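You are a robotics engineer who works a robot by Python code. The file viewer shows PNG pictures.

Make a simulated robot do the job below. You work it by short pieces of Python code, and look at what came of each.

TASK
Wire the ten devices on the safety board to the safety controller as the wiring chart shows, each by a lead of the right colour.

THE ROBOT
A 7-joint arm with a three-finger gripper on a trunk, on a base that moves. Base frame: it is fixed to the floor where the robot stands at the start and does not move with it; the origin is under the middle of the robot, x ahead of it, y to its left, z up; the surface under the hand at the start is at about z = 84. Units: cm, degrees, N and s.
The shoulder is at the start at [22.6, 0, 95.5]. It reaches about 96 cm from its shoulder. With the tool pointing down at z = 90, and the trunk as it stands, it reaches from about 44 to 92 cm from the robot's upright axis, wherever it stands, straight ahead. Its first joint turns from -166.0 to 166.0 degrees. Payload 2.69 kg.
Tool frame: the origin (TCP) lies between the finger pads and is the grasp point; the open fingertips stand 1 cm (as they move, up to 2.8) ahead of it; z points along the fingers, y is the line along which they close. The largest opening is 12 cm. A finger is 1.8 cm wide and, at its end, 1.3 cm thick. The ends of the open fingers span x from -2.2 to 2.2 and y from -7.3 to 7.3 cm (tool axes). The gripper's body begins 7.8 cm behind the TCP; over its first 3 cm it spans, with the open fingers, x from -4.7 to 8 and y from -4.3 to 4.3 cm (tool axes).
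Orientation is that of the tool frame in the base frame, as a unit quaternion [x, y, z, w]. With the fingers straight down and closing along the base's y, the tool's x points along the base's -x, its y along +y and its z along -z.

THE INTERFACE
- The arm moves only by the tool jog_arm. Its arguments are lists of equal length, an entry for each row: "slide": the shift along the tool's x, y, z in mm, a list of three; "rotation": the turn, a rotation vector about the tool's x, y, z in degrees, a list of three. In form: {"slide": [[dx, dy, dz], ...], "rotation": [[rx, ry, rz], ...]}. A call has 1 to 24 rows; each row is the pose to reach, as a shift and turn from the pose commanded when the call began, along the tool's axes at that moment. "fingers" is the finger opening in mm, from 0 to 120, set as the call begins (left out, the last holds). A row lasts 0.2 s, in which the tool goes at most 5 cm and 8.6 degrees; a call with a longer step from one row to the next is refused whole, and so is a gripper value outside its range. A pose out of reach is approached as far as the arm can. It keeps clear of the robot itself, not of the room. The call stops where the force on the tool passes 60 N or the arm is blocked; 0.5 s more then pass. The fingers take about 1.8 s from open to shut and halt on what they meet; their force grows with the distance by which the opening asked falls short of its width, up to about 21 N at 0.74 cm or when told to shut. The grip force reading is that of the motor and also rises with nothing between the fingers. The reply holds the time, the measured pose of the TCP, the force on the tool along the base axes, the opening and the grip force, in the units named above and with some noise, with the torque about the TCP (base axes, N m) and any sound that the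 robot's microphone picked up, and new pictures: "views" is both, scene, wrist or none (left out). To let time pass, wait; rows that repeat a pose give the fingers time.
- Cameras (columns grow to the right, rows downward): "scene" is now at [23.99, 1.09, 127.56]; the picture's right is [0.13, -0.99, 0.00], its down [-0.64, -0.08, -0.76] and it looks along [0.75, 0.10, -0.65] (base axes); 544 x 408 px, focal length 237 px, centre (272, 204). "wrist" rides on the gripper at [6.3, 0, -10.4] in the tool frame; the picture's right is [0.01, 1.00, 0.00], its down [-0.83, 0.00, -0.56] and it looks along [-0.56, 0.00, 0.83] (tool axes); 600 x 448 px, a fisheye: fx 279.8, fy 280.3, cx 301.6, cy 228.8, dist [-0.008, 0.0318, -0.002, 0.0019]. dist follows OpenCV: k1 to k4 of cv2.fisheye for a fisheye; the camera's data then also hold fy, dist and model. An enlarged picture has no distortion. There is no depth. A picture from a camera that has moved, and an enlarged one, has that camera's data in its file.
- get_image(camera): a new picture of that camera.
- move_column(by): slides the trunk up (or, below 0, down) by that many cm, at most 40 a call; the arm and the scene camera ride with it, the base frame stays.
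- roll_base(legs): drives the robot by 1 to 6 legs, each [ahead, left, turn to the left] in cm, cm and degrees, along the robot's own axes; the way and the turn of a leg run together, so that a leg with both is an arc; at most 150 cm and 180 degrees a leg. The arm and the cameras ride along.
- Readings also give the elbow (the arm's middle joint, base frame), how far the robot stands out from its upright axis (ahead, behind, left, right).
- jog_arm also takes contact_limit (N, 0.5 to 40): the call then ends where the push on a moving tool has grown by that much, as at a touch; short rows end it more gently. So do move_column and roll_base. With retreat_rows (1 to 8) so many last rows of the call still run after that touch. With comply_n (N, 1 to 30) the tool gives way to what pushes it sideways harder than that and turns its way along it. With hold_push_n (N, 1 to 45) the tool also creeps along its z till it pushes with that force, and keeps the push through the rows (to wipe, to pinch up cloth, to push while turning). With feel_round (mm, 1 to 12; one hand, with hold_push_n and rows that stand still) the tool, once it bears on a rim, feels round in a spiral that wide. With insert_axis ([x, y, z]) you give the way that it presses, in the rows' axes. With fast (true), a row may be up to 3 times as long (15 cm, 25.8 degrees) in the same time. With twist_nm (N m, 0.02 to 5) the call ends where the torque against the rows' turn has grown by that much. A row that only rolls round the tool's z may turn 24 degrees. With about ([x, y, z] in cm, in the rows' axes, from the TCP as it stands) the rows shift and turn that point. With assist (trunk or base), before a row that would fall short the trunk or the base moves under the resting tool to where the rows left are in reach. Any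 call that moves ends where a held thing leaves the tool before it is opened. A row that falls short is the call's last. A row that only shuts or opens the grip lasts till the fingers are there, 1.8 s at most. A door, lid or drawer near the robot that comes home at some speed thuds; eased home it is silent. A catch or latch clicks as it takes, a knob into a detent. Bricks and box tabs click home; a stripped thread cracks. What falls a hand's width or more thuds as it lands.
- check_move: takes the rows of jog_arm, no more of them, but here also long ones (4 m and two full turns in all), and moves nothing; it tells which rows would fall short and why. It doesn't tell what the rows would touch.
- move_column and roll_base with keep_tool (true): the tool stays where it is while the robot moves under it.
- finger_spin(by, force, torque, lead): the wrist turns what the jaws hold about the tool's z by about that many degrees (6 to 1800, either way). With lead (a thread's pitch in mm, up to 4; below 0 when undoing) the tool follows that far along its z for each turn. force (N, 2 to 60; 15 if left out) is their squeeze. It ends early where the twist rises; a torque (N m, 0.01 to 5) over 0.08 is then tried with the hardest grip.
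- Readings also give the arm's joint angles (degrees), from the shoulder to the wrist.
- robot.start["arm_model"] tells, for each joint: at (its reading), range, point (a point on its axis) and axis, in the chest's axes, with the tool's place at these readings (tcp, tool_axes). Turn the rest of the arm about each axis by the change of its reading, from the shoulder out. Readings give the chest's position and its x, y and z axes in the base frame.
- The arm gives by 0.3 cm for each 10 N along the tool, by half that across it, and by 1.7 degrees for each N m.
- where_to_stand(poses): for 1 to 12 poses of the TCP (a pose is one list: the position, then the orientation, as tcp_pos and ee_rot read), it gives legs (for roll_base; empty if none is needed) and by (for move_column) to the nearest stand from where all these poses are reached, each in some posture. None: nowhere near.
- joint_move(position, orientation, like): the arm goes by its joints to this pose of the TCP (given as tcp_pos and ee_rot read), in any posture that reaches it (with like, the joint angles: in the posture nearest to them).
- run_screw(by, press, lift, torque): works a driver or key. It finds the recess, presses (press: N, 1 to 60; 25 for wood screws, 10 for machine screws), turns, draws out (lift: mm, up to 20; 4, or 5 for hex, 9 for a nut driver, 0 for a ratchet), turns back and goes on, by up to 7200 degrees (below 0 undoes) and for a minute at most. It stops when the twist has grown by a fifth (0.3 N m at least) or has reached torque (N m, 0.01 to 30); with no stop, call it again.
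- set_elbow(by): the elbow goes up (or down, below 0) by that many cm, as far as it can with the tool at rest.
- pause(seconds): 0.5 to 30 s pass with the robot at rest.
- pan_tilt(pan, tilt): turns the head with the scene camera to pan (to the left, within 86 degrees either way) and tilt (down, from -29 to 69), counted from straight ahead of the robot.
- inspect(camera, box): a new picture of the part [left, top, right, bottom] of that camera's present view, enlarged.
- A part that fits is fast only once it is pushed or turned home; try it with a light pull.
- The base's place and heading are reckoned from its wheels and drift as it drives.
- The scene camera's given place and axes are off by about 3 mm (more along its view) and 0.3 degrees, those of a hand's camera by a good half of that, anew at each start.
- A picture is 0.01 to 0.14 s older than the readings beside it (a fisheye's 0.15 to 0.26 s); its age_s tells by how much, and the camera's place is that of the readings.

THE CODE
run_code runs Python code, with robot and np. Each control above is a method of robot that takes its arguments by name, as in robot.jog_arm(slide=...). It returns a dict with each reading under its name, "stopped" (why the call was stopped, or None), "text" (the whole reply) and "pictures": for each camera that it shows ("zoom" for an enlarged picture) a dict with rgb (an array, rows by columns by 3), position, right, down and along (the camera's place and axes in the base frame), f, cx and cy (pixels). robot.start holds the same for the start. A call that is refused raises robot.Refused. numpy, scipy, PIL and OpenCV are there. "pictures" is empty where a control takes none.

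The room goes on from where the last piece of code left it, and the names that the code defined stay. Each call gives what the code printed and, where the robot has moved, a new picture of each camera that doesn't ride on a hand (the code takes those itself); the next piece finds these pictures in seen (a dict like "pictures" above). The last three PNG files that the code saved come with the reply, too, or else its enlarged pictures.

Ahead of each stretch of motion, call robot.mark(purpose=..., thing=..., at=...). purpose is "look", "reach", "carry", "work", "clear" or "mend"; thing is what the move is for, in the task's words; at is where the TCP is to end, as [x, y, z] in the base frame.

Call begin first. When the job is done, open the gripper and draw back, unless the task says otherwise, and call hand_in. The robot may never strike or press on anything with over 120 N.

Request:
begin()

```text
The code runs in /workdir/runs/start0.
time: 0.0
tcp_pos: [61.18, -18.77, 99.99]
ee_rot: [0.0, 1.0, 0.0, 0.0]
wrist_force: [0.3, 0.5, 0.0]
ft_torque: [0.01, -0.01, 0.0]
grip_width: 12.0
finger_force: 0.0
joint angles: [-27.9, 108.0, 61.6, 100.7, 65.2, 112.9, 97.5]
elbow: [53.8, 12.9, 107.95]
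trunk travel left (down, up): [-53.2, 8.1]
robot x, y, heading: [0.02, 0.26, -0.4]
stands out: [66.0, 30.6, 30.6, 30.6]
chest position: [12.62, 0.15, 95.51]
chest axes: [[1.0, 0.0, 0.0], [0.0, 1.0, 0.0], [0.0, 0.0, 1.0]]
head pan, tilt: [7.4, 40.6]
at 0 s; pictures: scene
```

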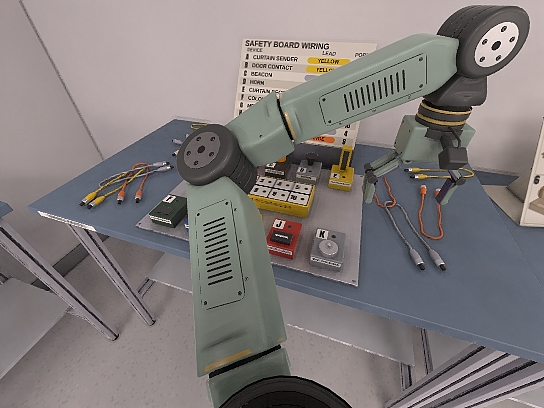

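```python
import json
from PIL import Image
def show(d,ind=0):
    for k,v in d.items():
        if isinstance(v,dict):
            print(' '*ind+k+':'); show(v,ind+2)
        elif isinstance(v,np.ndarray) and v.size>50: print(' '*ind+k, v.shape)
        else: print(' '*ind+k, v)
show(robot.start)
r=robot.get_image(camera='wrist')
show(r)
Image.fromarray(r['pictures']['wrist']['rgb']).resize((1200,896),Image.LANCZOS).save('w0.png')
r=robot.get_image(camera='scene')
Image.fromarray(r['pictures']['scene']['rgb']).resize((1088,816),Image.LANCZOS).save('s0.png')
```

```text
stopped None
text time: 0.0
tcp_pos: [61.18, -18.77, 99.99]
ee_rot: [0.0, 1.0, 0.0, 0.0]
wrist_force: [0.3, 0.5, 0.0]
ft_torque: [0.01, -0.01, 0.0]
grip_width: 12.0
finger_force: 0.0
joint angles: [-27.9, 108.0, 61.6, 100.7, 65.2, 112.9, 97.5]
elbow: [53.8, 12.9, 107.95]
trunk travel left (down, up): [-53.2, 8.1]
robot x, y, heading: [0.02, 0.26, -0.4]
stands out: [66.0, 30.6, 30.6, 30.6]
chest position: [12.62, 0.15, 95.51]
chest axes: [[1.0, 0.0, 0.0], [0.0, 1.0, 0.0], [0.0, 0.0, 1.0]]
head pan, tilt: [7.4, 40.6]
time 0.0
tcp_pos [61.18, -18.77, 99.99]
ee_rot [0.0, 1.0, 0.0, 0.0]
wrist_force [0.3, 0.5, 0.0]
ft_torque [0.01, -0.01, 0.0]
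grip_width 12.0
finger_force 0.0
joint angles [-27.9, 108.0, 61.6, 100.7, 65.2, 112.9, 97.5]
elbow [53.8, 12.9, 107.95]
trunk travel left (down, up) [-53.2, 8.1]
robot x, y, heading [0.02, 0.26, -0.4]
stands out [66.0, 30.6, 30.6, 30.6]
chest position [12.62, 0.15, 95.51]
chest axes [[1.0, 0.0, 0.0], [0.0, 1.0, 0.0], [0.0, 0.0, 1.0]]
head pan, tilt [7.4, 40.6]
pictures:
  scene:
    position [ 23.99   1.09 127.56]
    right [ 0.1286 -0.9917  0.    ]
    down [-0.6449 -0.0836 -0.7597]
    along [ 0.7534  0.0977 -0.6503]
    f 237.1
    cx 272.0
    cy 204.0
    age_s 0.049
    rgb (408, 544, 3)
  wrist:
    position [ 55.17 -18.79 110.54]
    right [-0.0059  1.      0.001 ]
    down [0.8314 0.0044 0.5556]
    along [ 0.5556  0.0042 -0.8315]
    f 279.8
    cx 301.6
    cy 228.8
    fy 280.3
    dist [-0.008   0.0318 -0.002   0.0019]
    model fisheye
    age_s 0.231
    rgb (448, 600, 3)
arm_model:
  at [-27.92, 107.97, 61.57, 100.68, 65.15, 112.87, 97.52]
  range [[-164.0, 164.0], [-66.0, 124.0], [-147.0, 147.0], [2.0, 147.0], [-164.0, 164.0], [-115.0, 115.0], [-172.0, 172.0]]
  point [[10.0, 0.0, 10.0], [10.0, 0.0, 0.0], [19.08, 4.81, 3.33], [41.25, 13.05, 12.7], [45.75, 3.51, 18.54], [48.72, -18.85, 28.03], [48.72, -18.85, 21.03]]
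  axis [[0.0, 0.0, -1.0], [0.4682, -0.8836, 0.0], [0.8406, 0.4453, 0.3085], [0.4626, -0.2937, -0.8365], [0.1213, -0.9137, 0.3878], [0.9913, 0.1315, -0.0003], [-0.0004, 0.0008, -1.0]]
  slides [False, False, False, False, False, False, False]
  tcp [48.71, -18.84, 4.49]
  tool_axes [[-1.0, -0.0006, 0.0004], [-0.0006, 1.0, 0.0008], [-0.0004, 0.0008, -1.0]]
stopped None
text taken
taken 
pictures:
  wrist:
    position [ 55.17 -18.79 110.54]
    right [-0.0059  1.      0.001 ]
    down [0.8314 0.0044 0.5556]
    along [ 0.5556  0.0042 -0.8315]
    f 279.8
    cx 301.6
    cy 228.8
    fy 280.3
    dist [-0.008   0.0318 -0.002   0.0019]
    model fisheye
    age_s 0.231
    rgb (448, 600, 3)
at 0 s; pictures: w0.png, s0.png
```

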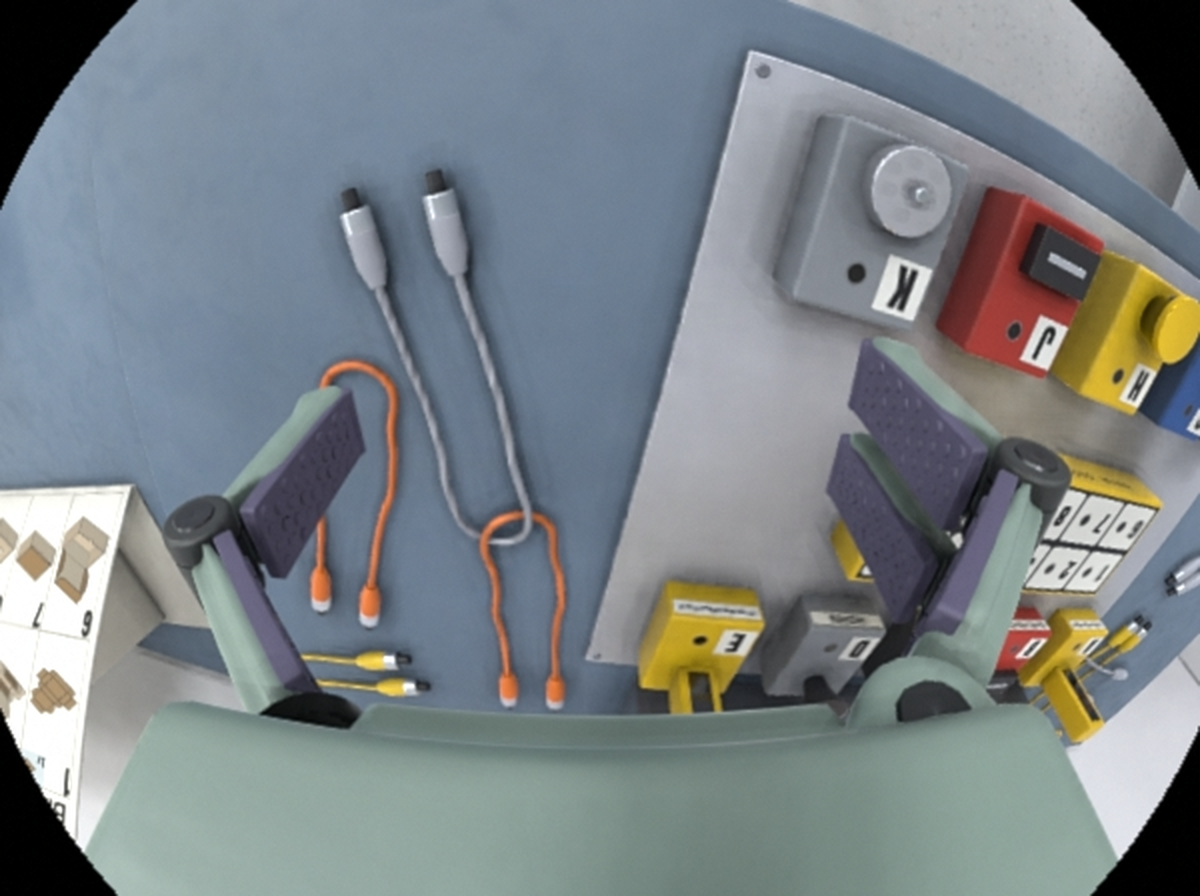

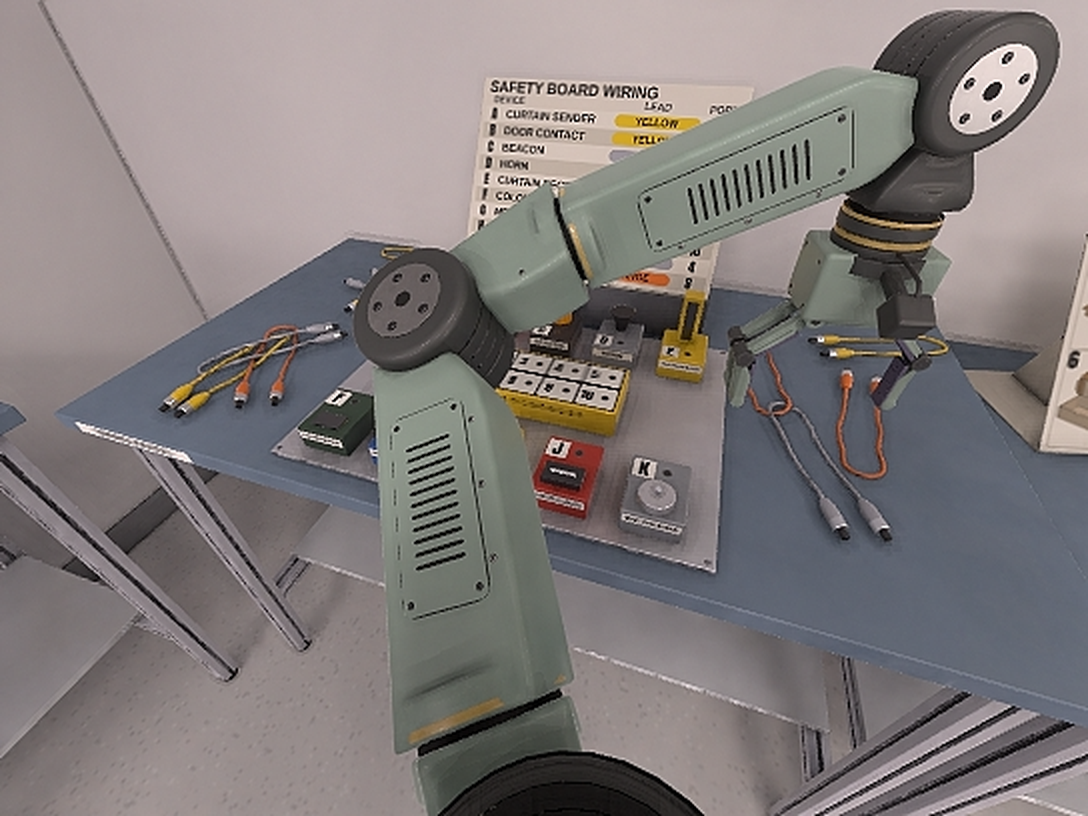

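```python
def zoom(cam,box,name):
    r=robot.inspect(camera=cam,box=box)
    p=r['pictures']['zoom']
    Image.fromarray(p['rgb']).save(name)
    return p
p=zoom('scene',[360,150,490,280],'a.png'); show(p)
p=zoom('scene',[70,110,200,220],'b.png')
p=zoom('wrist',[150,70,270,170],'c.png'); show(p)
```

```text
position [ 23.99   1.09 127.56]
right [ 0.1286 -0.9917  0.    ]
down [-0.6449 -0.0836 -0.7597]
along [ 0.7534  0.0977 -0.6503]
f 744.2
cx -208.2
cy 169.5
age_s 0.049
rgb (408, 544, 3)
position [ 55.17 -18.79 110.54]
right [-0.0059  1.      0.001 ]
down [0.8314 0.0044 0.5556]
along [ 0.5556  0.0042 -0.8315]
f 1058.6
cx 721.9
cy 790.6
age_s 0.231
rgb (600, 600, 3)
at 0 s; pictures: a.png, b.png, c.png
```

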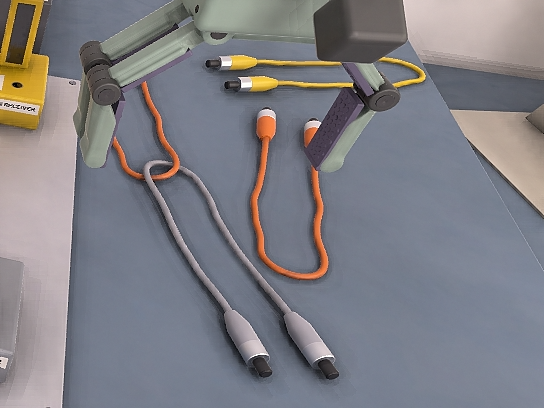

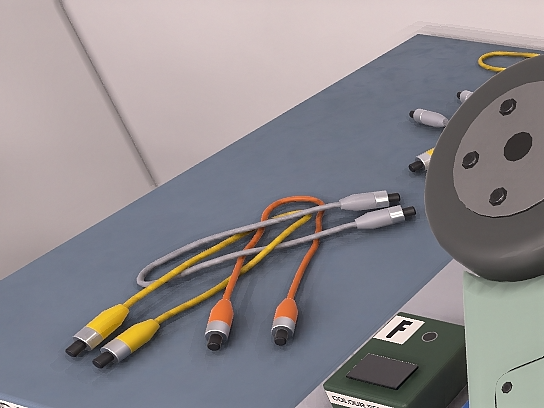

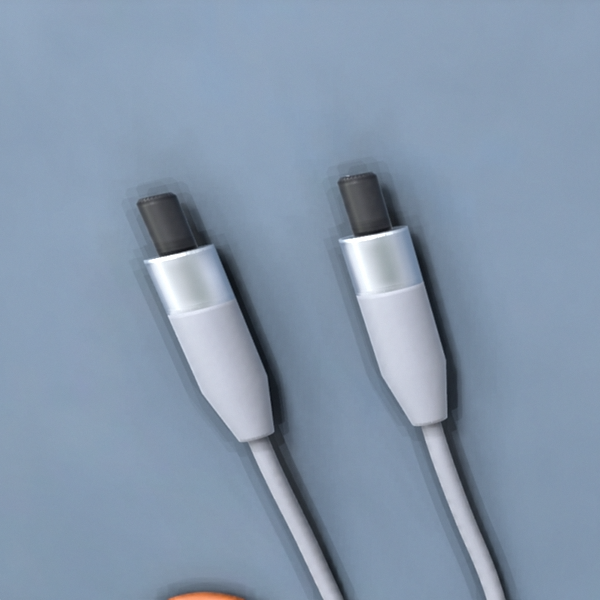

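```python
import cv2
from scipy.spatial.transform import Rotation as Rot
np.set_printoptions(precision=2,suppress=True,linewidth=150)
def ray(p,u,v):
    if p.get('model')=='fisheye':
        K=np.array([[p['f'],0,p['cx']],[0,p['fy'],p['cy']],[0,0,1.]])
        xd=(u-p['cx'])/p['f']; yd=(v-p['cy'])/p['fy']; td=np.hypot(xd,yd); k=p['dist']
        t=td
        for _ in range(20):
            f=t*(1+k[0]*t**2+k[1]*t**4+k[2]*t**6+k[3]*t**8)-td
            df=1+3*k[0]*t**2+5*k[1]*t**4+7*k[2]*t**6+9*k[3]*t**8
            t-=f/df
        s=np.sin(t)/max(td,1e-9)
        d=np.array([xd*s,yd*s,np.cos(t)])
    else:
        d=np.array([(u-p['cx'])/p['f'],(v-p['cy'])/p.get('fy',p['f']),1.])
    D=d[0]*np.array(p['right'])+d[1]*np.array(p['down'])+d[2]*np.array(p['along'])
    return np.array(p['position'],float),D/np.linalg.norm(D)
def onz(p,u,v,z):
    o,d=ray(p,u,v); return o+d*(z-o[2])/d[2]
def proj(p,X):
    d=np.array(X,float)-np.array(p['position']); x=d@np.array(p['right']); y=d@np.array(p['down']); z=d@np.array(p['along'])
    if p.get('model')=='fisheye':
        r=np.hypot(x,y); t=np.arctan2(r,z); k=p['dist']; td=t*(1+k[0]*t**2+k[1]*t**4+k[2]*t**6+k[3]*t**8)
        return np.array([p['cx']+p['f']*td*x/max(r,1e-9),p['cy']+p['fy']*td*y/max(r,1e-9)])
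    return np.array([p['cx']+p['f']*x/z,p['cy']+p.get('fy',p['f'])*y/z])
def tri(obs):
    A=np.zeros((3,3));b=np.zeros(3);rs=[]
    for p,u,v in obs:
        o,d=ray(p,u,v);M=np.eye(3)-np.outer(d,d);A+=M;b+=M@o;rs.append((o,M))
    X=np.linalg.solve(A,b); return X,[round(float(np.linalg.norm(M@(X-o))),2) for o,M in rs]
S0=robot.start['pictures']['scene']; W0=robot.start['pictures']['wrist']
for n,(u,v) in dict(tabFL=(57,413),tabFR=(1088,712),tabBL=(350,238),boardFL=(272,452),boardFR=(716,571),boardBR=(727,352),greyR1=(843,537),greyR2=(887,537),yelL=(165,408),yelR=(812,340),farL=(385,252)).items():
    print(n,onz(S0,u/2,v/2,84))
print(tri([(S0,708/2,563/2),(W0,763/2,71/2)]))
print(tri([(S0,667/2,471/2),(W0,856/2,273/2)]))
print(tri([(S0,584/2,453/2),(W0,1014/2,330/2)]))
print(tri([(S0,845/2,540/2),(W0,433/2,171/2)]))
```

```text
tabFL [64.65 74.89 84.  ]
tabFR [ 42.66 -40.79  84.  ]
tabBL [131.4   62.56  84.  ]
boardFL [61.45 40.9  84.  ]
boardFR [ 51.63 -12.81  84.  ]
boardBR [ 92.31 -20.29  84.  ]
greyR1 [ 57.49 -26.88  84.  ]
greyR2 [ 58.1  -31.56  84.  ]
yelL [67.57 60.73 84.  ]
yelR [ 97.9  -35.18  84.  ]
farL [124.35  50.89  84.  ]
(array([ 52.1 , -11.87,  84.62]), [0.09, 0.09])
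(array([60.5 , -7.85, 88.35]), [0.07, 0.07])
(array([62.05,  1.47, 88.6 ]), [0.12, 0.12])
(array([ 56.84, -26.64,  84.4 ]), [0.07, 0.07])
at 0 s; pictures: none, as the robot has not moved
```

```python
import time
AM=robot.start['arm_model']
PT=np.array(AM['point']);AX=np.array(AM['axis']);AX/=np.linalg.norm(AX,axis=1)[:,None];Q0=np.array(AM['at']);RNG=np.array(AM['range'])
TA=np.array(AM['tool_axes']).T
def rotm(ax,deg):
    t=np.radians(deg);K=np.array([[0,-ax[2],ax[1]],[ax[2],0,-ax[0]],[-ax[1],ax[0],0]]);return np.eye(3)+np.sin(t)*K+(1-np.cos(t))*K@K
def fk(q):
    R=np.eye(3);t=np.zeros(3);pts=[];axs=[]
    for i in range(7):
        pts.append(R@PT[i]+t);axs.append(R@AX[i])
        Ri=rotm(AX[i],q[i]-Q0[i]);ti=PT[i]-Ri@PT[i]
        t=R@ti+t;R=R@Ri
    return R@np.array(AM['tcp'])+t,R@TA,np.array(pts),np.array(axs)
p,R,pts,axs=fk(np.zeros(7));print(p,R,pts,axs,sep='\n')
p=zoom('wrist',[380,150,560,330],'a.png'); show(p); ZA=p
p=zoom('wrist',[70,170,230,330],'b.png'); ZB=p
p=zoom('wrist',[350,10,510,170],'c.png'); ZC=p
```

```text
[  9.97  -0.02 -95.54]
[[-1.  0. -0.]
 [ 0.  1. -0.]
 [ 0. -0. -1.]]
[[ 10.     0.    10.  ]
 [ 10.     0.     0.  ]
 [ 10.    -0.   -10.8 ]
 [ 13.52  -0.   -36.  ]
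 [  9.99  -0.   -47.52]
 [  9.98  -0.01 -72.  ]
 [  9.98  -0.01 -79.  ]]
[[ 0.  0. -1.]
 [-0. -1.  0.]
 [-0. -0. -1.]
 [ 0. -1.  0.]
 [-0. -0. -1.]
 [-0. -1.  0.]
 [-0. -0. -1.]]
position [ 55.17 -18.79 110.54]
right [-0.01  1.    0.  ]
down [0.83 0.   0.56]
along [ 0.56  0.   -0.83]
f 557.9
cx -161.0
cy 264.3
age_s 0.231
rgb (600, 600, 3)
at 0 s; pictures: a.png, b.png, c.png
```

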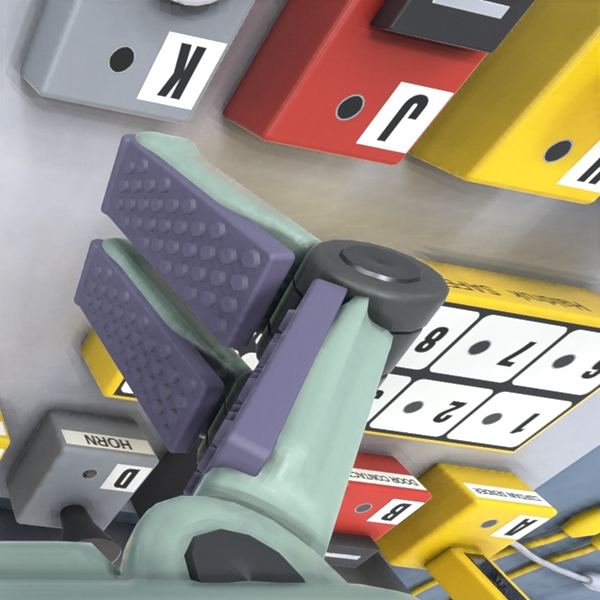

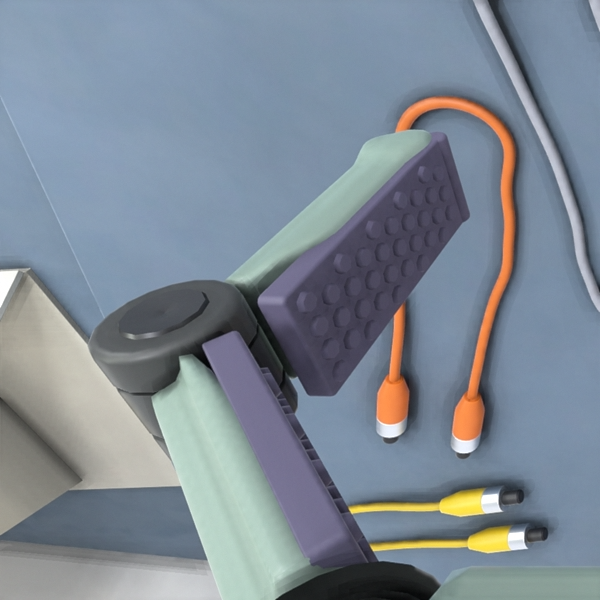

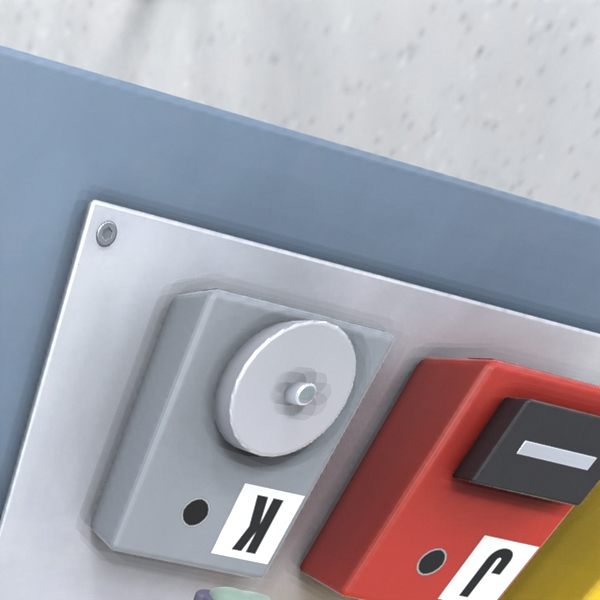

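```python
tcp0=np.array(robot.start['tcp_pos']);R0=Rot.from_quat(robot.start['ee_rot']).as_matrix()
def ony(p,u,v,y):
    o,d=ray(p,u,v);o=R0.T@(o-tcp0);d=R0.T@d;return o+d*(y-o[1])/d[1]
for uv in [(125,137),(101,209),(279,257),(240,345),(92,241),(74,303),(212,394),(185,452)]: print(uv,ony(ZA,*uv,6.0))
for uv in [(446,134),(469,218),(278,302),(331,394)]: print(uv,ony(ZB,*uv,-6.0))
ZP=zoom('wrist',[150,70,270,170],'c.png')
for n,uv in dict(pinL=(339,178),pinR=(376,174),colL=(339,241),colR=(409,228),bodyL=(357,297),bodyR=(423,284),tapL=(383,376),tapR=(445,358),endL=(413,425),endR=(447,419)).items(): print(n,onz(ZP,*uv,84.9))
print(onz(ZC,183,514,88.4),onz(ZC,209,510,88.4),onz(ZC,198,499,88.4),onz(ZC,193,526,88.4))
p=zoom('scene',[300,220,375,295],'a.png'); ZS=p
p=zoom('scene',[250,140,370,230],'b.png'); ZS2=p
p=zoom('scene',[225,30,385,150],'c.png')
```

```text
(125, 137) [1.78 6.   0.63]
(101, 209) [0.03 6.   0.72]
(279, 257) [ 1.91  6.   -4.19]
(240, 345) [ 0.42  6.   -4.31]
(92, 241) [-0.81  6.    0.69]
(74, 303) [-2.63  6.    0.66]
(212, 394) [-0.65  6.   -4.28]
(185, 452) [-1.99  6.   -4.36]
(446, 134) [ 0.45 -6.    0.68]
(469, 218) [-1.33 -6.    0.62]
(278, 302) [ 0.63 -6.   -4.2 ]
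(331, 394) [-1.04 -6.   -4.13]
pinL [ 56.87 -26.79  84.9 ]
pinR [ 56.8 -26.   84.9]
colL [ 58.06 -27.02  84.9 ]
colR [ 57.8  -25.47  84.9 ]
bodyL [ 59.16 -26.84  84.9 ]
bodyR [ 58.89 -25.34  84.9 ]
tapL [ 60.84 -26.55  84.9 ]
tapR [ 60.43 -25.07  84.9 ]
endL [ 61.94 -26.03  84.9 ]
endR [ 61.79 -25.21  84.9 ]
[60.53 -8.34 88.4 ] [60.38 -7.42 88.4 ] [59.99 -7.94 88.4 ] [60.96 -7.84 88.4 ]
at 0 s; pictures: a.png, b.png, c.png
```

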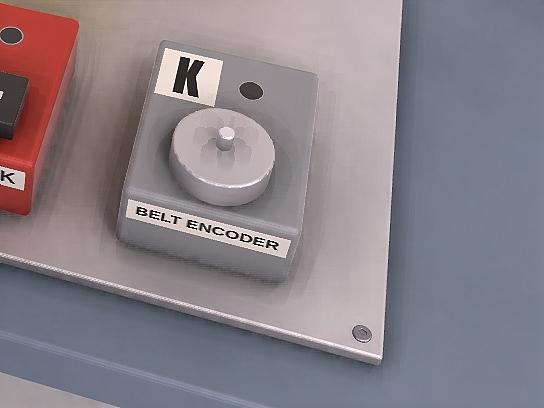

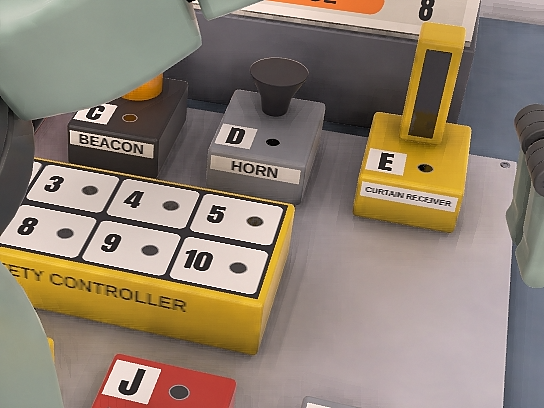

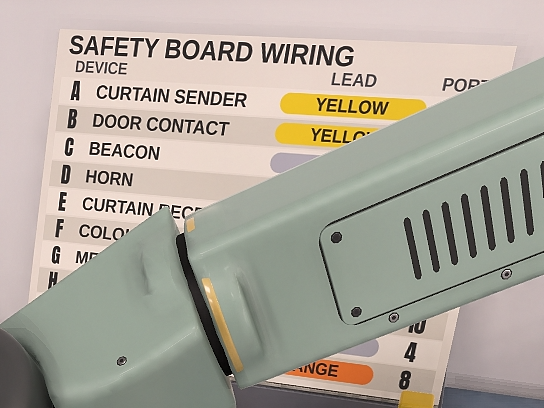

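```python
for n,uv in {'3':(89,190),'4':(171,205),'5':(255,222),'8':(65,234),'9':(150,250),'10':(238,268),'C':(129,118),'D':(273,142),'E':(425,168),'J':(179,392)}.items(): print(n,onz(ZS2,*uv,88.5))
print(tri([(ZS2,65,234),(ZA,404,326)]))
print(tri([(ZS2,273,142),(ZA,90,473)]))
print(tri([(ZS,251,91),(ZC,196,512)]), tri([(ZS,362,333),(ZC,106,234)]))
print(onz(ZS,381,357,84.5),onz(ZS,380,365,84.0))
from scipy.optimize import least_squares
def chestT(r):
    h=r['robot x, y, heading'][2]
    return np.array(r['chest position']),rotm([0,0,1],h)
def ik(P,R,q0,chest,Rc=np.eye(3),w=0.002):
    Pc=Rc.T@(np.array(P)-chest);Rt=Rc.T@R
    def f(q):
        p,Rm,_,_=fk(q);return np.r_[p-Pc,30*Rot.from_matrix(Rm.T@Rt).as_rotvec(),w*(q-q0)]
    s=least_squares(f,np.clip(q0,RNG[:,0]+.1,RNG[:,1]-.1),bounds=(RNG[:,0],RNG[:,1]))
    return s.x,np.linalg.norm(s.fun[:6])
ch=np.array(robot.start['chest position'])
Rd=np.diag([-1.,1,-1])
for P in [(50,-50,100),(55,-45,100),(45,-55,100),(40,-55,102),(62,-45,100)]:
    q,e=ik(P,Rd,Q0,ch);pts=fk(q)[2]+ch
    print(P,q,round(e,2),pts[3],proj(S0,pts[3]),proj(S0,pts[5]))
print(robot.where_to_stand(poses=[[60,-27,87,0,1,0,0],[90,-12,95,0,1,0,0],[97,30,95,0,1,0,0],[68,35,95,0,1,0,0]])['text'])
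```

```text
3 [78.73  8.86 88.5 ]
4 [77.8   3.64 88.5 ]
5 [76.71 -1.52 88.5 ]
8 [74.07  9.67 88.5 ]
9 [73.19  4.51 88.5 ]
10 [72.19 -0.64 88.5 ]
C [87.54  7.3  88.5 ]
D [85.77 -2.54 88.5 ]
E [ 83.93 -12.27  88.5 ]
J [61.94  1.99 88.5 ]
(array([73.02,  9.48, 89.23]), [0.06, 0.06])
(array([85.96, -2.55, 88.35]), [0.02, 0.02])
(array([60.45, -7.83, 88.18]), [0.07, 0.07]) (array([ 52.1 , -11.87,  84.71]), [0.07, 0.07])
[ 51.28 -12.55  84.5 ] [ 51.26 -12.62  84.  ]
(50, -50, 100) [ 24.06 112.81  76.63  68.    72.69 110.05  82.15] 0.0 [ 51.23 -16.38 110.21] [436.11 180.93] [1015.47   73.88]
(55, -45, 100) [ 14.56 112.52  74.97  72.53  71.8  110.09  86.64] 0.0 [ 53.61 -11.42 110.14] [390.59 168.75] [820.53  59.45]
(45, -55, 100) [ 34.91 112.67  78.45  60.38  74.91 110.56  79.63] 0.0 [ 47.66 -21.54 110.04] [495.65 203.49] [1338.36   97.79]
(40, -55, 102) [ 37.52 115.06  77.84  62.73  71.92 111.32  73.6 ] 0.0 [ 46.13 -22.25 111.43] [519.6 203.3] [2003.07   80.82]
(62, -45, 100) [ 16.92 111.61  76.96  59.    77.08 111.68  99.09] 0.0 [ 53.36 -12.79 109.51] [399.94 174.36] [720.38  47.94]
legs: [[22.5, 15.0, 0.0]]
by: 0.0
at 0 s; pictures: scene
```

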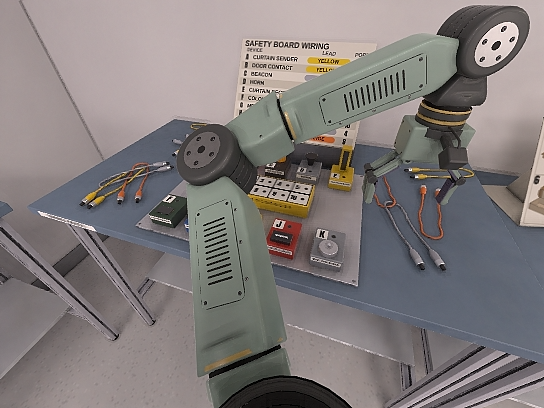

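```python
from scipy.spatial.transform import Slerp
class St: pass
S=St(); S.P=np.array(robot.start['tcp_pos'],float); S.R=Rd.copy(); S.last=robot.start; S.log=[]
def meas(r): return np.array(r['tcp_pos'],float),Rot.from_quat(r['ee_rot']).as_matrix()
def brief(r):
    P,R=meas(r)
    print('t',r['time'],'stop',r['stopped'],'P',P,'err',P-S.P,'rerr',np.degrees(Rot.from_matrix(R@S.R.T).as_rotvec()),'F',r['wrist_force'],'T',r['ft_torque'],'w',r['grip_width'],r['finger_force'],'q',r['joint angles'])
    known=('time','tcp_pos','ee_rot','wrist_force','ft_torque','grip_width','finger_force','joint angles','elbow','trunk travel','robot x','stands out','chest','head pan')
    for l in r['text'].split('\n'):
        if not l.startswith(known): print('   >',l)
def Rz(a): return rotm([0,0,1],a)
def torows(poses):
    sl=[(S.R.T@(np.array(P)-S.P)*10).tolist() for P,R in poses]
    ro=[np.degrees(Rot.from_matrix(S.R.T@R).as_rotvec()).tolist() for P,R in poses]
    return sl,ro
def jog(poses,quiet=False,**kw):
    sl,ro=torows(poses)
    r=robot.jog_arm(slide=sl,rotation=ro,**kw)
    S.last=r;S.log.append(r['text'])
    if r['stopped']: S.P,S.R=meas(r)
    else: S.P,S.R=np.array(poses[-1][0],float),poses[-1][1]
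    if not quiet or r['stopped']: brief(r)
    return r
def line(P1,R1,P0=None,R0_=None,step=4.0,astep=7.5,ease=True):
    P0=S.P if P0 is None else P0; R0_=S.R if R0_ is None else R0_
    P1=np.array(P1,float);rv=Rot.from_matrix(R1@R0_.T).as_rotvec()
    n=max(1,int(np.ceil(max(np.linalg.norm(P1-P0)/step,np.degrees(np.linalg.norm(rv))/astep))))
    return [(P0+(P1-P0)*t,Rot.from_rotvec(rv*t).as_matrix()@R0_) for t in np.arange(1,n+1)/n]
def check(poses):
    sl,ro=torows(poses); return robot.check_move(slide=sl,rotation=ro)['text']
print(onz(S0,1040/2,452/2,84),onz(S0,965/2,372/2,84))
robot.mark(purpose='look',thing='wiring chart and safety board',at=[51,-47,108])
r=robot.move_column(by=8); S.P=S.P+[0,0,8]; brief(r); print(r['text'])
ps=line([51,-47,108],Rz(20)@Rd)
print(check(ps))
```

```text
[ 74.03 -56.16  84.  ] [ 91.36 -55.98  84.  ]
t 1.6 stop None P [ 61.33 -18.79 107.94] err [ 0.15 -0.02 -0.05] rerr [0. 0. 0.] F [0.8, 0.3, -0.7] T [0.0, 0.0, 0.02] w 12.0 0.1 q [-28.0, 108.1, 61.6, 100.7, 65.1, 112.8, 97.6]
time: 1.6
tcp_pos: [61.33, -18.79, 107.94]
ee_rot: [0.0, 1.0, 0.0, 0.0]
wrist_force: [0.8, 0.3, -0.7]
ft_torque: [0.0, 0.0, 0.02]
grip_width: 12.0
finger_force: 0.1
joint angles: [-28.0, 108.1, 61.6, 100.7, 65.1, 112.8, 97.6]
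elbow: [53.78, 13.17, 116.38]
trunk travel left (down, up): [-61.2, 0.1]
robot x, y, heading: [0.02, 0.26, -0.4]
stands out: [66.0, 30.6, 30.6, 30.6]
chest position: [12.59, 0.02, 103.46]
chest axes: [[1.0, 0.0, -0.0002], [0.0, 1.0, 0.0], [0.0002, 0.0, 1.0]]
head pan, tilt: [7.4, 40.6]
every row is in reach
at 2 s; pictures: scene
```

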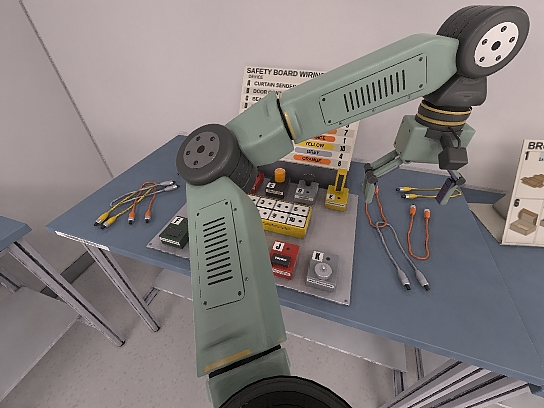

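```python
S1=seen['scene']; W1=robot.get_image(camera='wrist')['pictures']['wrist']
print(W1['position'],W1['right'],W1['down'])
r=jog(ps,fingers=32)
W2=robot.get_image(camera='wrist')['pictures']['wrist']; S2=robot.get_image(camera='scene')['pictures']['scene']
P,R=meas(r);print(R.T@(W2['position']-P),S.R.T@(W2['position']-S.P))
def up(p,name,k=2): 
    h,w=p['rgb'].shape[:2];Image.fromarray(p['rgb']).resize((int(w*k),int(h*k)),Image.LANCZOS).save(name)
up(W2,'a.png');up(S2,'b.png')
ZCH=zoom('scene',[225,55,385,175],'c.png')
```

```text
[ 55.13 -18.83 118.43] [-0.01  1.    0.  ] [0.83 0.   0.56]
t 3.6 stop None P [ 51.18 -46.9  108.15] err [0.18 0.1  0.15] rerr [ 0.21  0.15 -0.08] F [0.0, -0.3, -0.2] T [-0.03, 0.0, 0.02] w 3.28 0.1 q [16.9, 118.9, 82.5, 73.5, 63.4, 104.4, 64.2]
   > joints allow a turn about the tool's z of: [110.0, -230.0]
[  6.29  -0.19 -10.35] [  6.07  -0.19 -10.51]
at 4 s; pictures: scene, a.png, b.png, c.png
```

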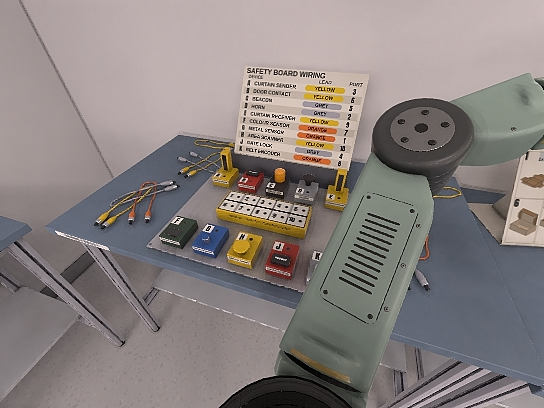

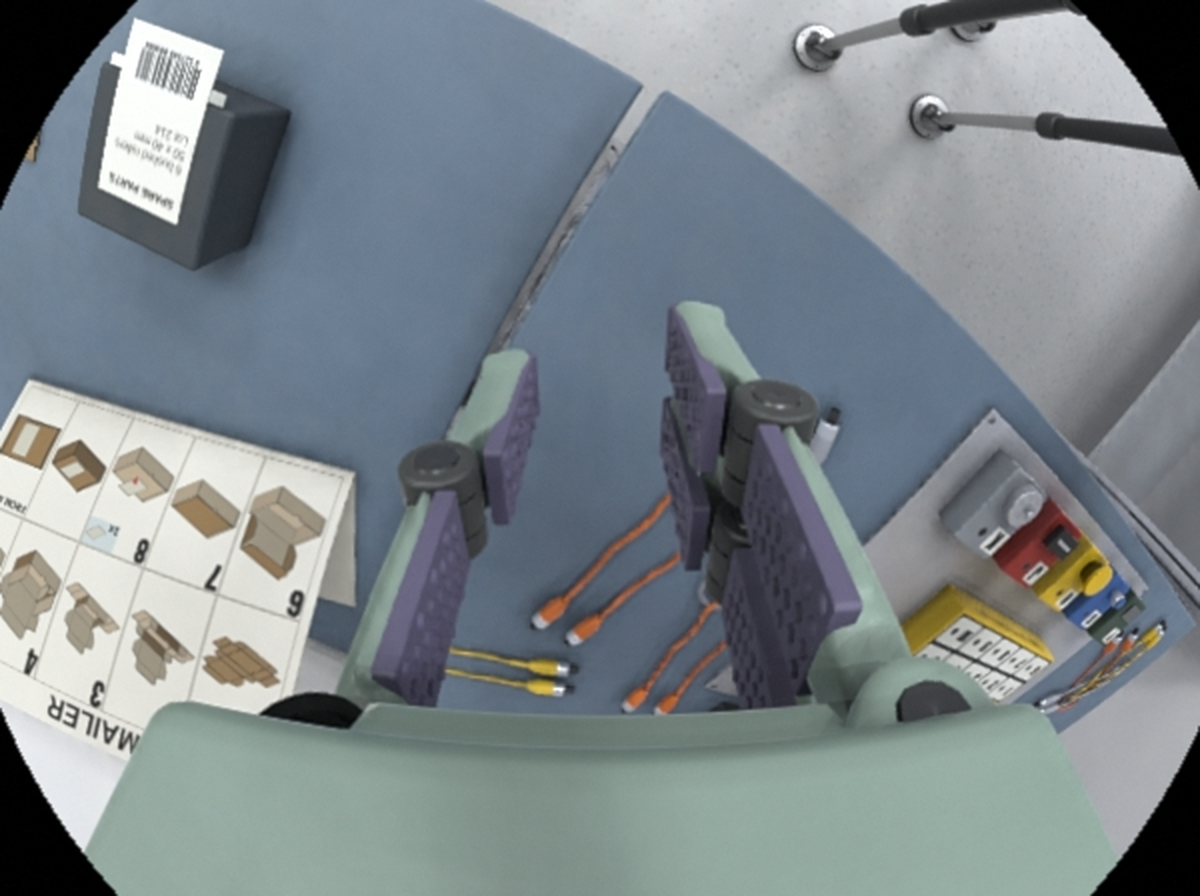

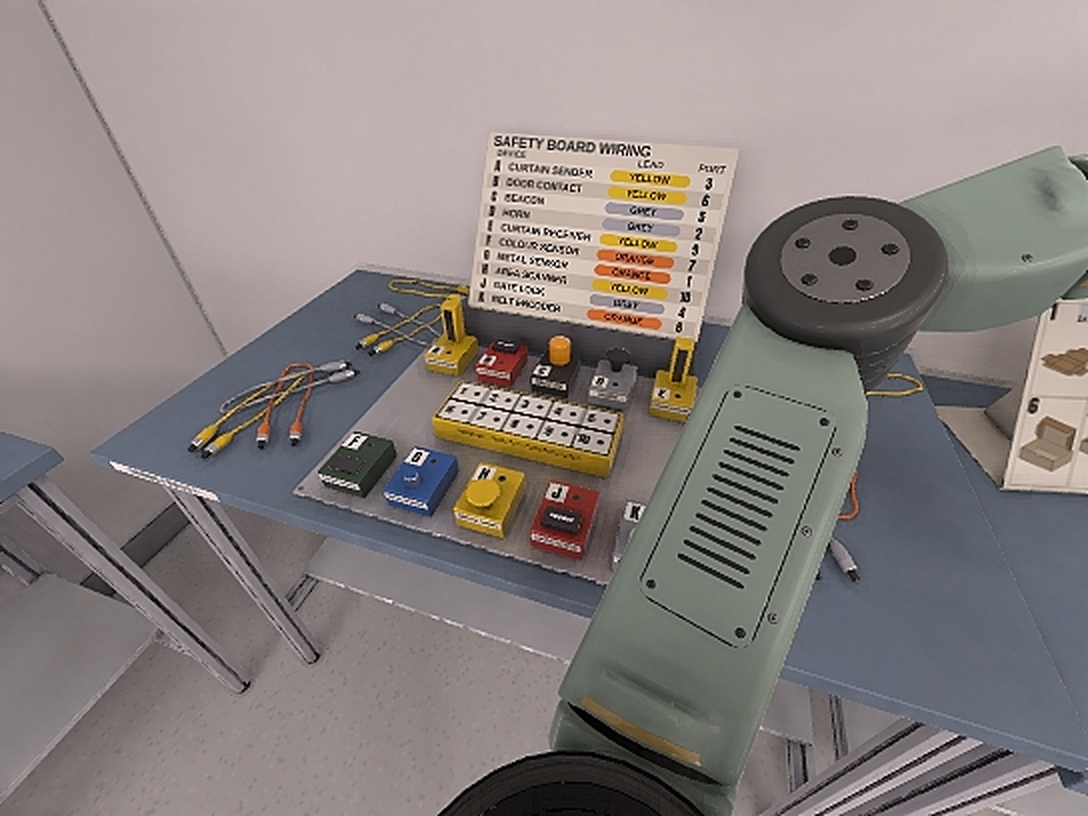

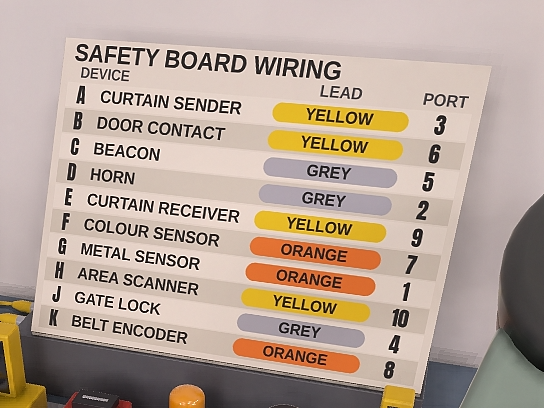

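```python
Z1=zoom('scene',[205,180,325,245],'a.png')
Z2=zoom('scene',[170,125,260,192],'b.png')
Z3=zoom('scene',[85,165,190,240],'c.png')
for uv in [(815,47),(930,115),(970,20)]: print(onz(W2,uv[0]/2,uv[1]/2,0))
for uv in [(245,690),(313,660)]: print(onz(S2,uv[0]/2,uv[1]/2,0))
for uv in [(92,455),(600,615),(1088,765),(360,269)]: print(onz(S2,uv[0]/2,uv[1]/2,84))
```

```text
[ 11.1 -15.6   0. ]
[10.59 14.61  0.  ]
[-14.56  13.93   0.  ]
[59.48 83.86  0.  ]
[68.71 70.03  0.  ]
[64.21 74.54 84.  ]
[49.54 -1.84 84.  ]
[ 41.5 -45.4  84. ]
[131.46  62.16  84.  ]
at 4 s; pictures: a.png, b.png, c.png
```

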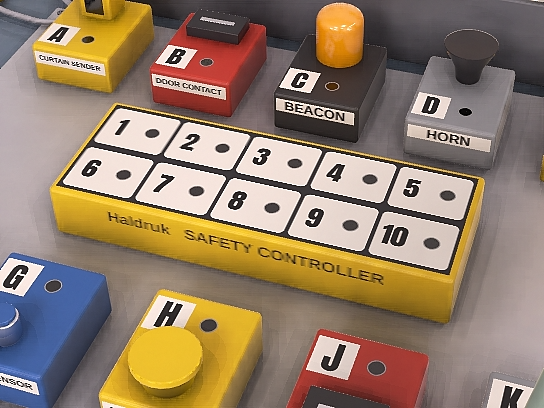

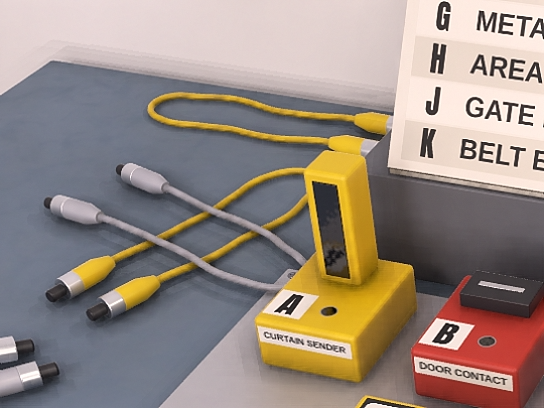

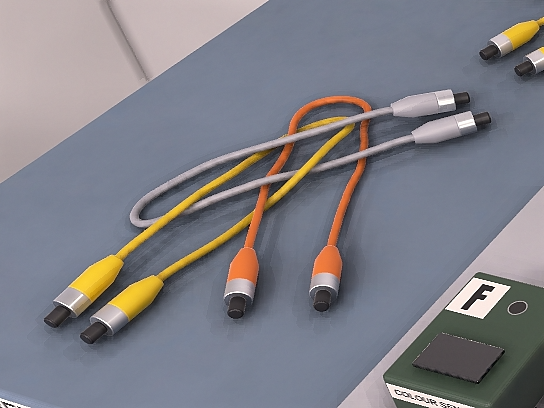

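```python
Z4=zoom('scene',[150,200,310,290],'a.png')
Z5=zoom('scene',[205,140,355,220],'b.png')
Z6=zoom('scene',[280,75,375,175],'c.png')
```

```text
at 4 s; pictures: a.png, b.png, c.png
```

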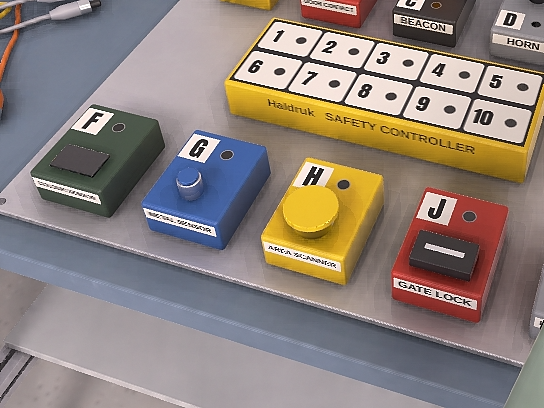

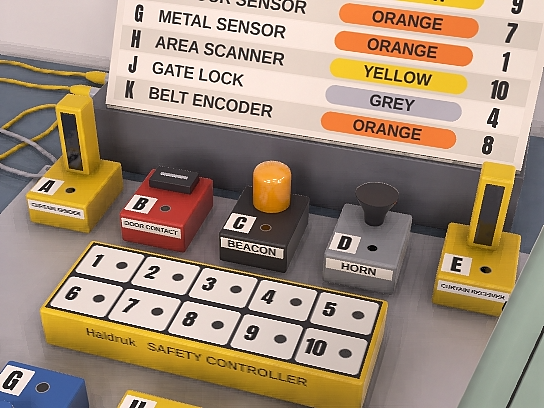

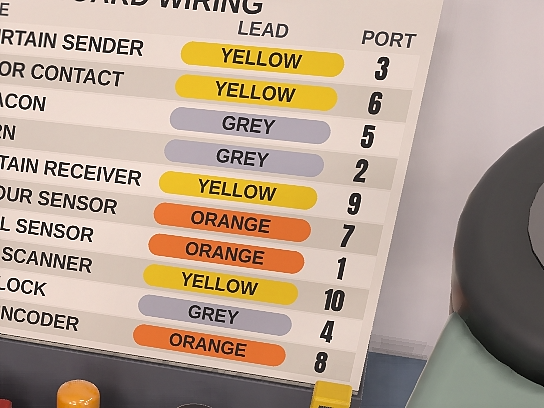

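```python
ports_px={'1':(152,134),'2':(222,148),'3':(295,164),'4':(370,180),'5':(447,196),'6':(123,175),'7':(197,191),'8':(273,208),'9':(351,226),'10':(432,243)}
dev_px={'A':(96,41),'B':(206,62),'C':(332,86),'D':(465,112),'G':(53,286),'H':(209,325),'J':(376,368)}
print(tri([(Z1,273,208),(ZS2,65,234),(ZA,404,326)]), tri([(Z1,197,191),(ZA,482,348)]),tri([(Z1,123,175),(ZA,564,362)]),tri([(Z1,152,134),(ZA,493,417)]),tri([(Z1,222,148),(ZA,413,407)]))
print('J',tri([(Z1,376,368),(ZS2,179,392),(ZA,351,107)]),'H',tri([(Z1,209,325),(ZA,558,151)]),'B',tri([(Z1,206,62),(ZA,362,509)]),'A',tri([(Z5,69,190),(ZA,489,524)]))
PW={k:onz(Z1,*v,89.1) for k,v in ports_px.items()}
d=(PW['1']-PW['5'])+(PW['6']-PW['10']);ang=np.degrees(np.arctan2(d[1],d[0]))-90;print(ang)
B=St();B.R=Rz(ang);c=np.mean(list(PW.values()),0);B.o=np.array([c[0],c[1],0])
def toB(X): return B.R.T@(np.array(X,float)-B.o)
def frB(X): return B.R@np.array(X,float)+B.o
print(B.o)
for k in PW: print(k,toB(PW[k]))
for k,v in dev_px.items(): print(k,toB(onz(Z1,*v,88.3)))
print('A',toB(onz(Z5,69,190,88.3)),'E',toB(onz(Z5,485,270,88.3)),'F',toB(onz(Z4,119,128,88.3)),'K',toB([60.45,-7.83,88.2]))
for n,uv in dict(cBL=(108,103),cBR=(486,176),cFR=(461,280),cFL=(51,187)).items(): print(n,toB(onz(Z1,*uv,89.1)))
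for n,uv in dict(kBL=(161,40),kBR=(318,71),kFR=(302,228),kFL=(124,191)).items(): print(n,toB(onz(ZS,*uv,88.25)))
print('board',toB([51.28,-12.55,84.5]),toB(onz(S0,272/2,452/2,84.5)),toB(onz(S0,727/2,352/2,84.5)))
print('table',toB([64.21,74.54,84]),toB([41.5,-45.4,84]),toB([131.46,62.16,84]),'robot',toB([0,0,0]))
for n,(p,a,b) in dict(Lo1=(Z3,(236,310),(250,247)),Lo2=(Z3,(320,303),(332,245)),Ly1=(Z3,(51,321),(121,255)),Ly2=(Z3,(88,338),(161,277)),Lg1=(Z3,(469,98),(392,110)),Lg2=(Z3,(489,118),(413,137)),Fy1=(Z2,(51,296),(113,259)),Fy2=(Z2,(91,314),(157,280)),Fg1=(Z2,(46,203),(102,217)),Fg2=(Z2,(118,170),(167,187)),FFy1=(Z2,(390,127),(355,119)),FFy2=(Z2,(375,149),(329,142))).items(): print(n,toB(onz(p,*a,84.8)),toB(onz(p,*b,84.8)))
print('chart base',toB(onz(Z2,364,157,90)),toB(onz(Z5,92,200,84)))
```

```text
(array([73.04,  9.45, 89.29]), [0.1, 0.04, 0.11]) (array([74.6 , 14.65, 88.92]), [0.04, 0.04]) (array([75.7 , 19.87, 88.78]), [0.05, 0.05]) (array([80.05, 18.96, 88.81]), [0.01, 0.01]) (array([79.24, 13.88, 88.78]), [0.01, 0.01])
J (array([62.27,  2.02, 88.17]), [0.05, 0.02, 0.06]) H (array([64.14, 11.83, 88.16]), [0.03, 0.03]) B (array([90.03, 17.19, 88.13]), [0.04, 0.04]) A (array([91.85, 27.14, 88.11]), [0.02, 0.02])
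-10.445970045437335
[75.61  9.1   0.  ]
1 [ 2.26 10.33 89.1 ]
2 [ 2.33  5.2  89.1 ]
3 [ 2.26 -0.02 89.1 ]
4 [ 2.23 -5.19 89.1 ]
5 [  2.24 -10.31  89.1 ]
6 [-2.26 10.39 89.1 ]
7 [-2.23  5.17 89.1 ]
8 [-2.25 -0.03 89.1 ]
9 [-2.32 -5.2  89.1 ]
10 [ -2.25 -10.33  89.1 ]
A [12.44 19.69 88.3 ]
B [12.43 10.45 88.3 ]
C [12.42  0.44 88.3 ]
D [12.34 -9.54 88.3 ]
G [-11.94  10.53  88.3 ]
H [-11.93   0.53  88.3 ]
J [-12.    -9.42  88.3 ]
A [12.42 20.53 88.3 ] E [ 12.3  -19.49  88.3 ] F [-11.95  20.42  88.3 ] K [-11.84 -19.4   88.2 ]
cBL [ 4.53 14.75 89.1 ]
cBR [  4.95 -12.33  89.1 ]
cFR [ -4.76 -12.64  89.1 ]
cFL [-4.78 14.33 89.1 ]
kBL [-10.26 -15.5   88.25]
kBR [-10.03 -21.92  88.25]
kFR [-18.1  -21.99  88.25]
kFL [-18.45 -15.5   88.25]
board [-20.01 -25.7   84.5 ] [-20.04  28.18  84.5 ] [ 20.93 -25.78  84.5 ]
table [-23.08  62.29  84.  ] [-23.67 -59.78  84.  ] [45.3  62.31 84.  ] robot [-72.71 -22.66   0.  ]
Lo1 [-14.31  38.72  84.8 ] [-9.63 41.92 84.8 ]
Lo2 [-12.34  34.48  84.8 ] [-7.93 37.25 84.8 ]
Ly1 [-18.3   48.19  84.8 ] [-12.63  48.87  84.8 ]
Ly2 [-18.7   45.06  84.8 ] [-13.43  45.03  84.8 ]
Lg1 [ 8.02 38.59 84.8 ] [ 5.11 42.87 84.8 ]
Lg2 [ 6.39 35.82 84.8 ] [ 2.91 39.47 84.8 ]
Fy1 [13.11 40.84 84.8 ] [18.18 39.55 84.8 ]
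Fy2 [12.12 37.24 84.8 ] [16.83 35.4  84.8 ]
Fg1 [23.14 48.15 84.8 ] [22.68 43.33 84.8 ]
Fg2 [28.84 46.   84.8 ] [27.74 41.28 84.8 ]
FFy1 [41.07 30.01 84.8 ] [41.46 33.14 84.8 ]
FFy2 [37.5  29.59 84.8 ] [37.45 33.35 84.8 ]
chart base [27.36 25.01 90.  ] [17.09 20.81 84.  ]
at 4 s; pictures: none, as the robot has not moved
```

```python
Z7=zoom('wrist',[215,240,385,370],'a.png')
def crop(p,box,name,k=6):
    Image.fromarray(p['rgb']).crop(box).resize(((box[2]-box[0])*k,(box[3]-box[1])*k),Image.BICUBIC).save(name)
crop(W0,(215,230,305,300),'b.png',9)
Z8=zoom('scene',[120,172,180,217],'c.png')
for n,(a,b) in dict(Rg1=((433,171),(459,277)),Rg2=((349,189),(379,289)),Ro1a=((369,627),(371,587)),Ro1b=((321,612),(320,567)),Ro2a=((555,710),(556,675)),Ro2b=((508,708),(508,673)),Ry1=((412,659),(357,661)),Ry2=((430,686),(377,686))).items(): print(n,toB(onz(W0,a[0]/2,a[1]/2,84.8)),toB(onz(W0,b[0]/2,b[1]/2,84.8)))
for uv in [(358,365),(510,543),(517,515)]: print(toB(onz(W0,uv[0]/2,uv[1]/2,84.3)))
print('E post',toB(onz(Z5,470,243,88.15)),toB(onz(Z5,497,248,88.15)),toB(onz(Z5,485,270,88.15)))
print('D horn',toB(onz(Z5,369,226,88.15)),'C',toB(onz(Z5,271,213,88.15)),'front',toB(onz(Z5,328,254,88.15)),toB(onz(Z5,395,265,88.15)))
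```

```text
Rg1 [-12.02 -38.37  84.8 ] [ -7.05 -36.6   84.8 ]
Rg2 [-10.85 -42.5   84.8 ] [ -5.94 -40.68  84.8 ]
Ro1a [ 20.86 -42.89  84.8 ] [ 15.92 -42.19  84.8 ]
Ro1b [ 20.26 -46.92  84.8 ] [ 14.89 -46.1   84.8 ]
Ro2a [ 28.86 -27.06  84.8 ] [ 23.18 -27.69  84.8 ]
Ro2b [ 29.58 -31.19  84.8 ] [ 23.84 -31.54  84.8 ]
Ry1 [ 24.16 -39.54  84.8 ] [ 26.24 -44.63  84.8 ]
Ry2 [ 27.94 -38.17  84.8 ] [ 29.78 -43.22  84.8 ]
[ -1.28 -42.06  84.3 ]
[  9.73 -32.46  84.3 ]
[  7.3  -32.22  84.3 ]
E post [ 16.02 -17.81  88.15] [ 16.01 -20.2   88.15] [ 12.49 -19.5   88.15]
D horn [15.77 -8.58 88.15] C [14.97  0.68 88.15] front [10.5  -5.94 88.15] [ 10.78 -11.91  88.15]
at 4 s; pictures: a.png, b.png, c.png
```

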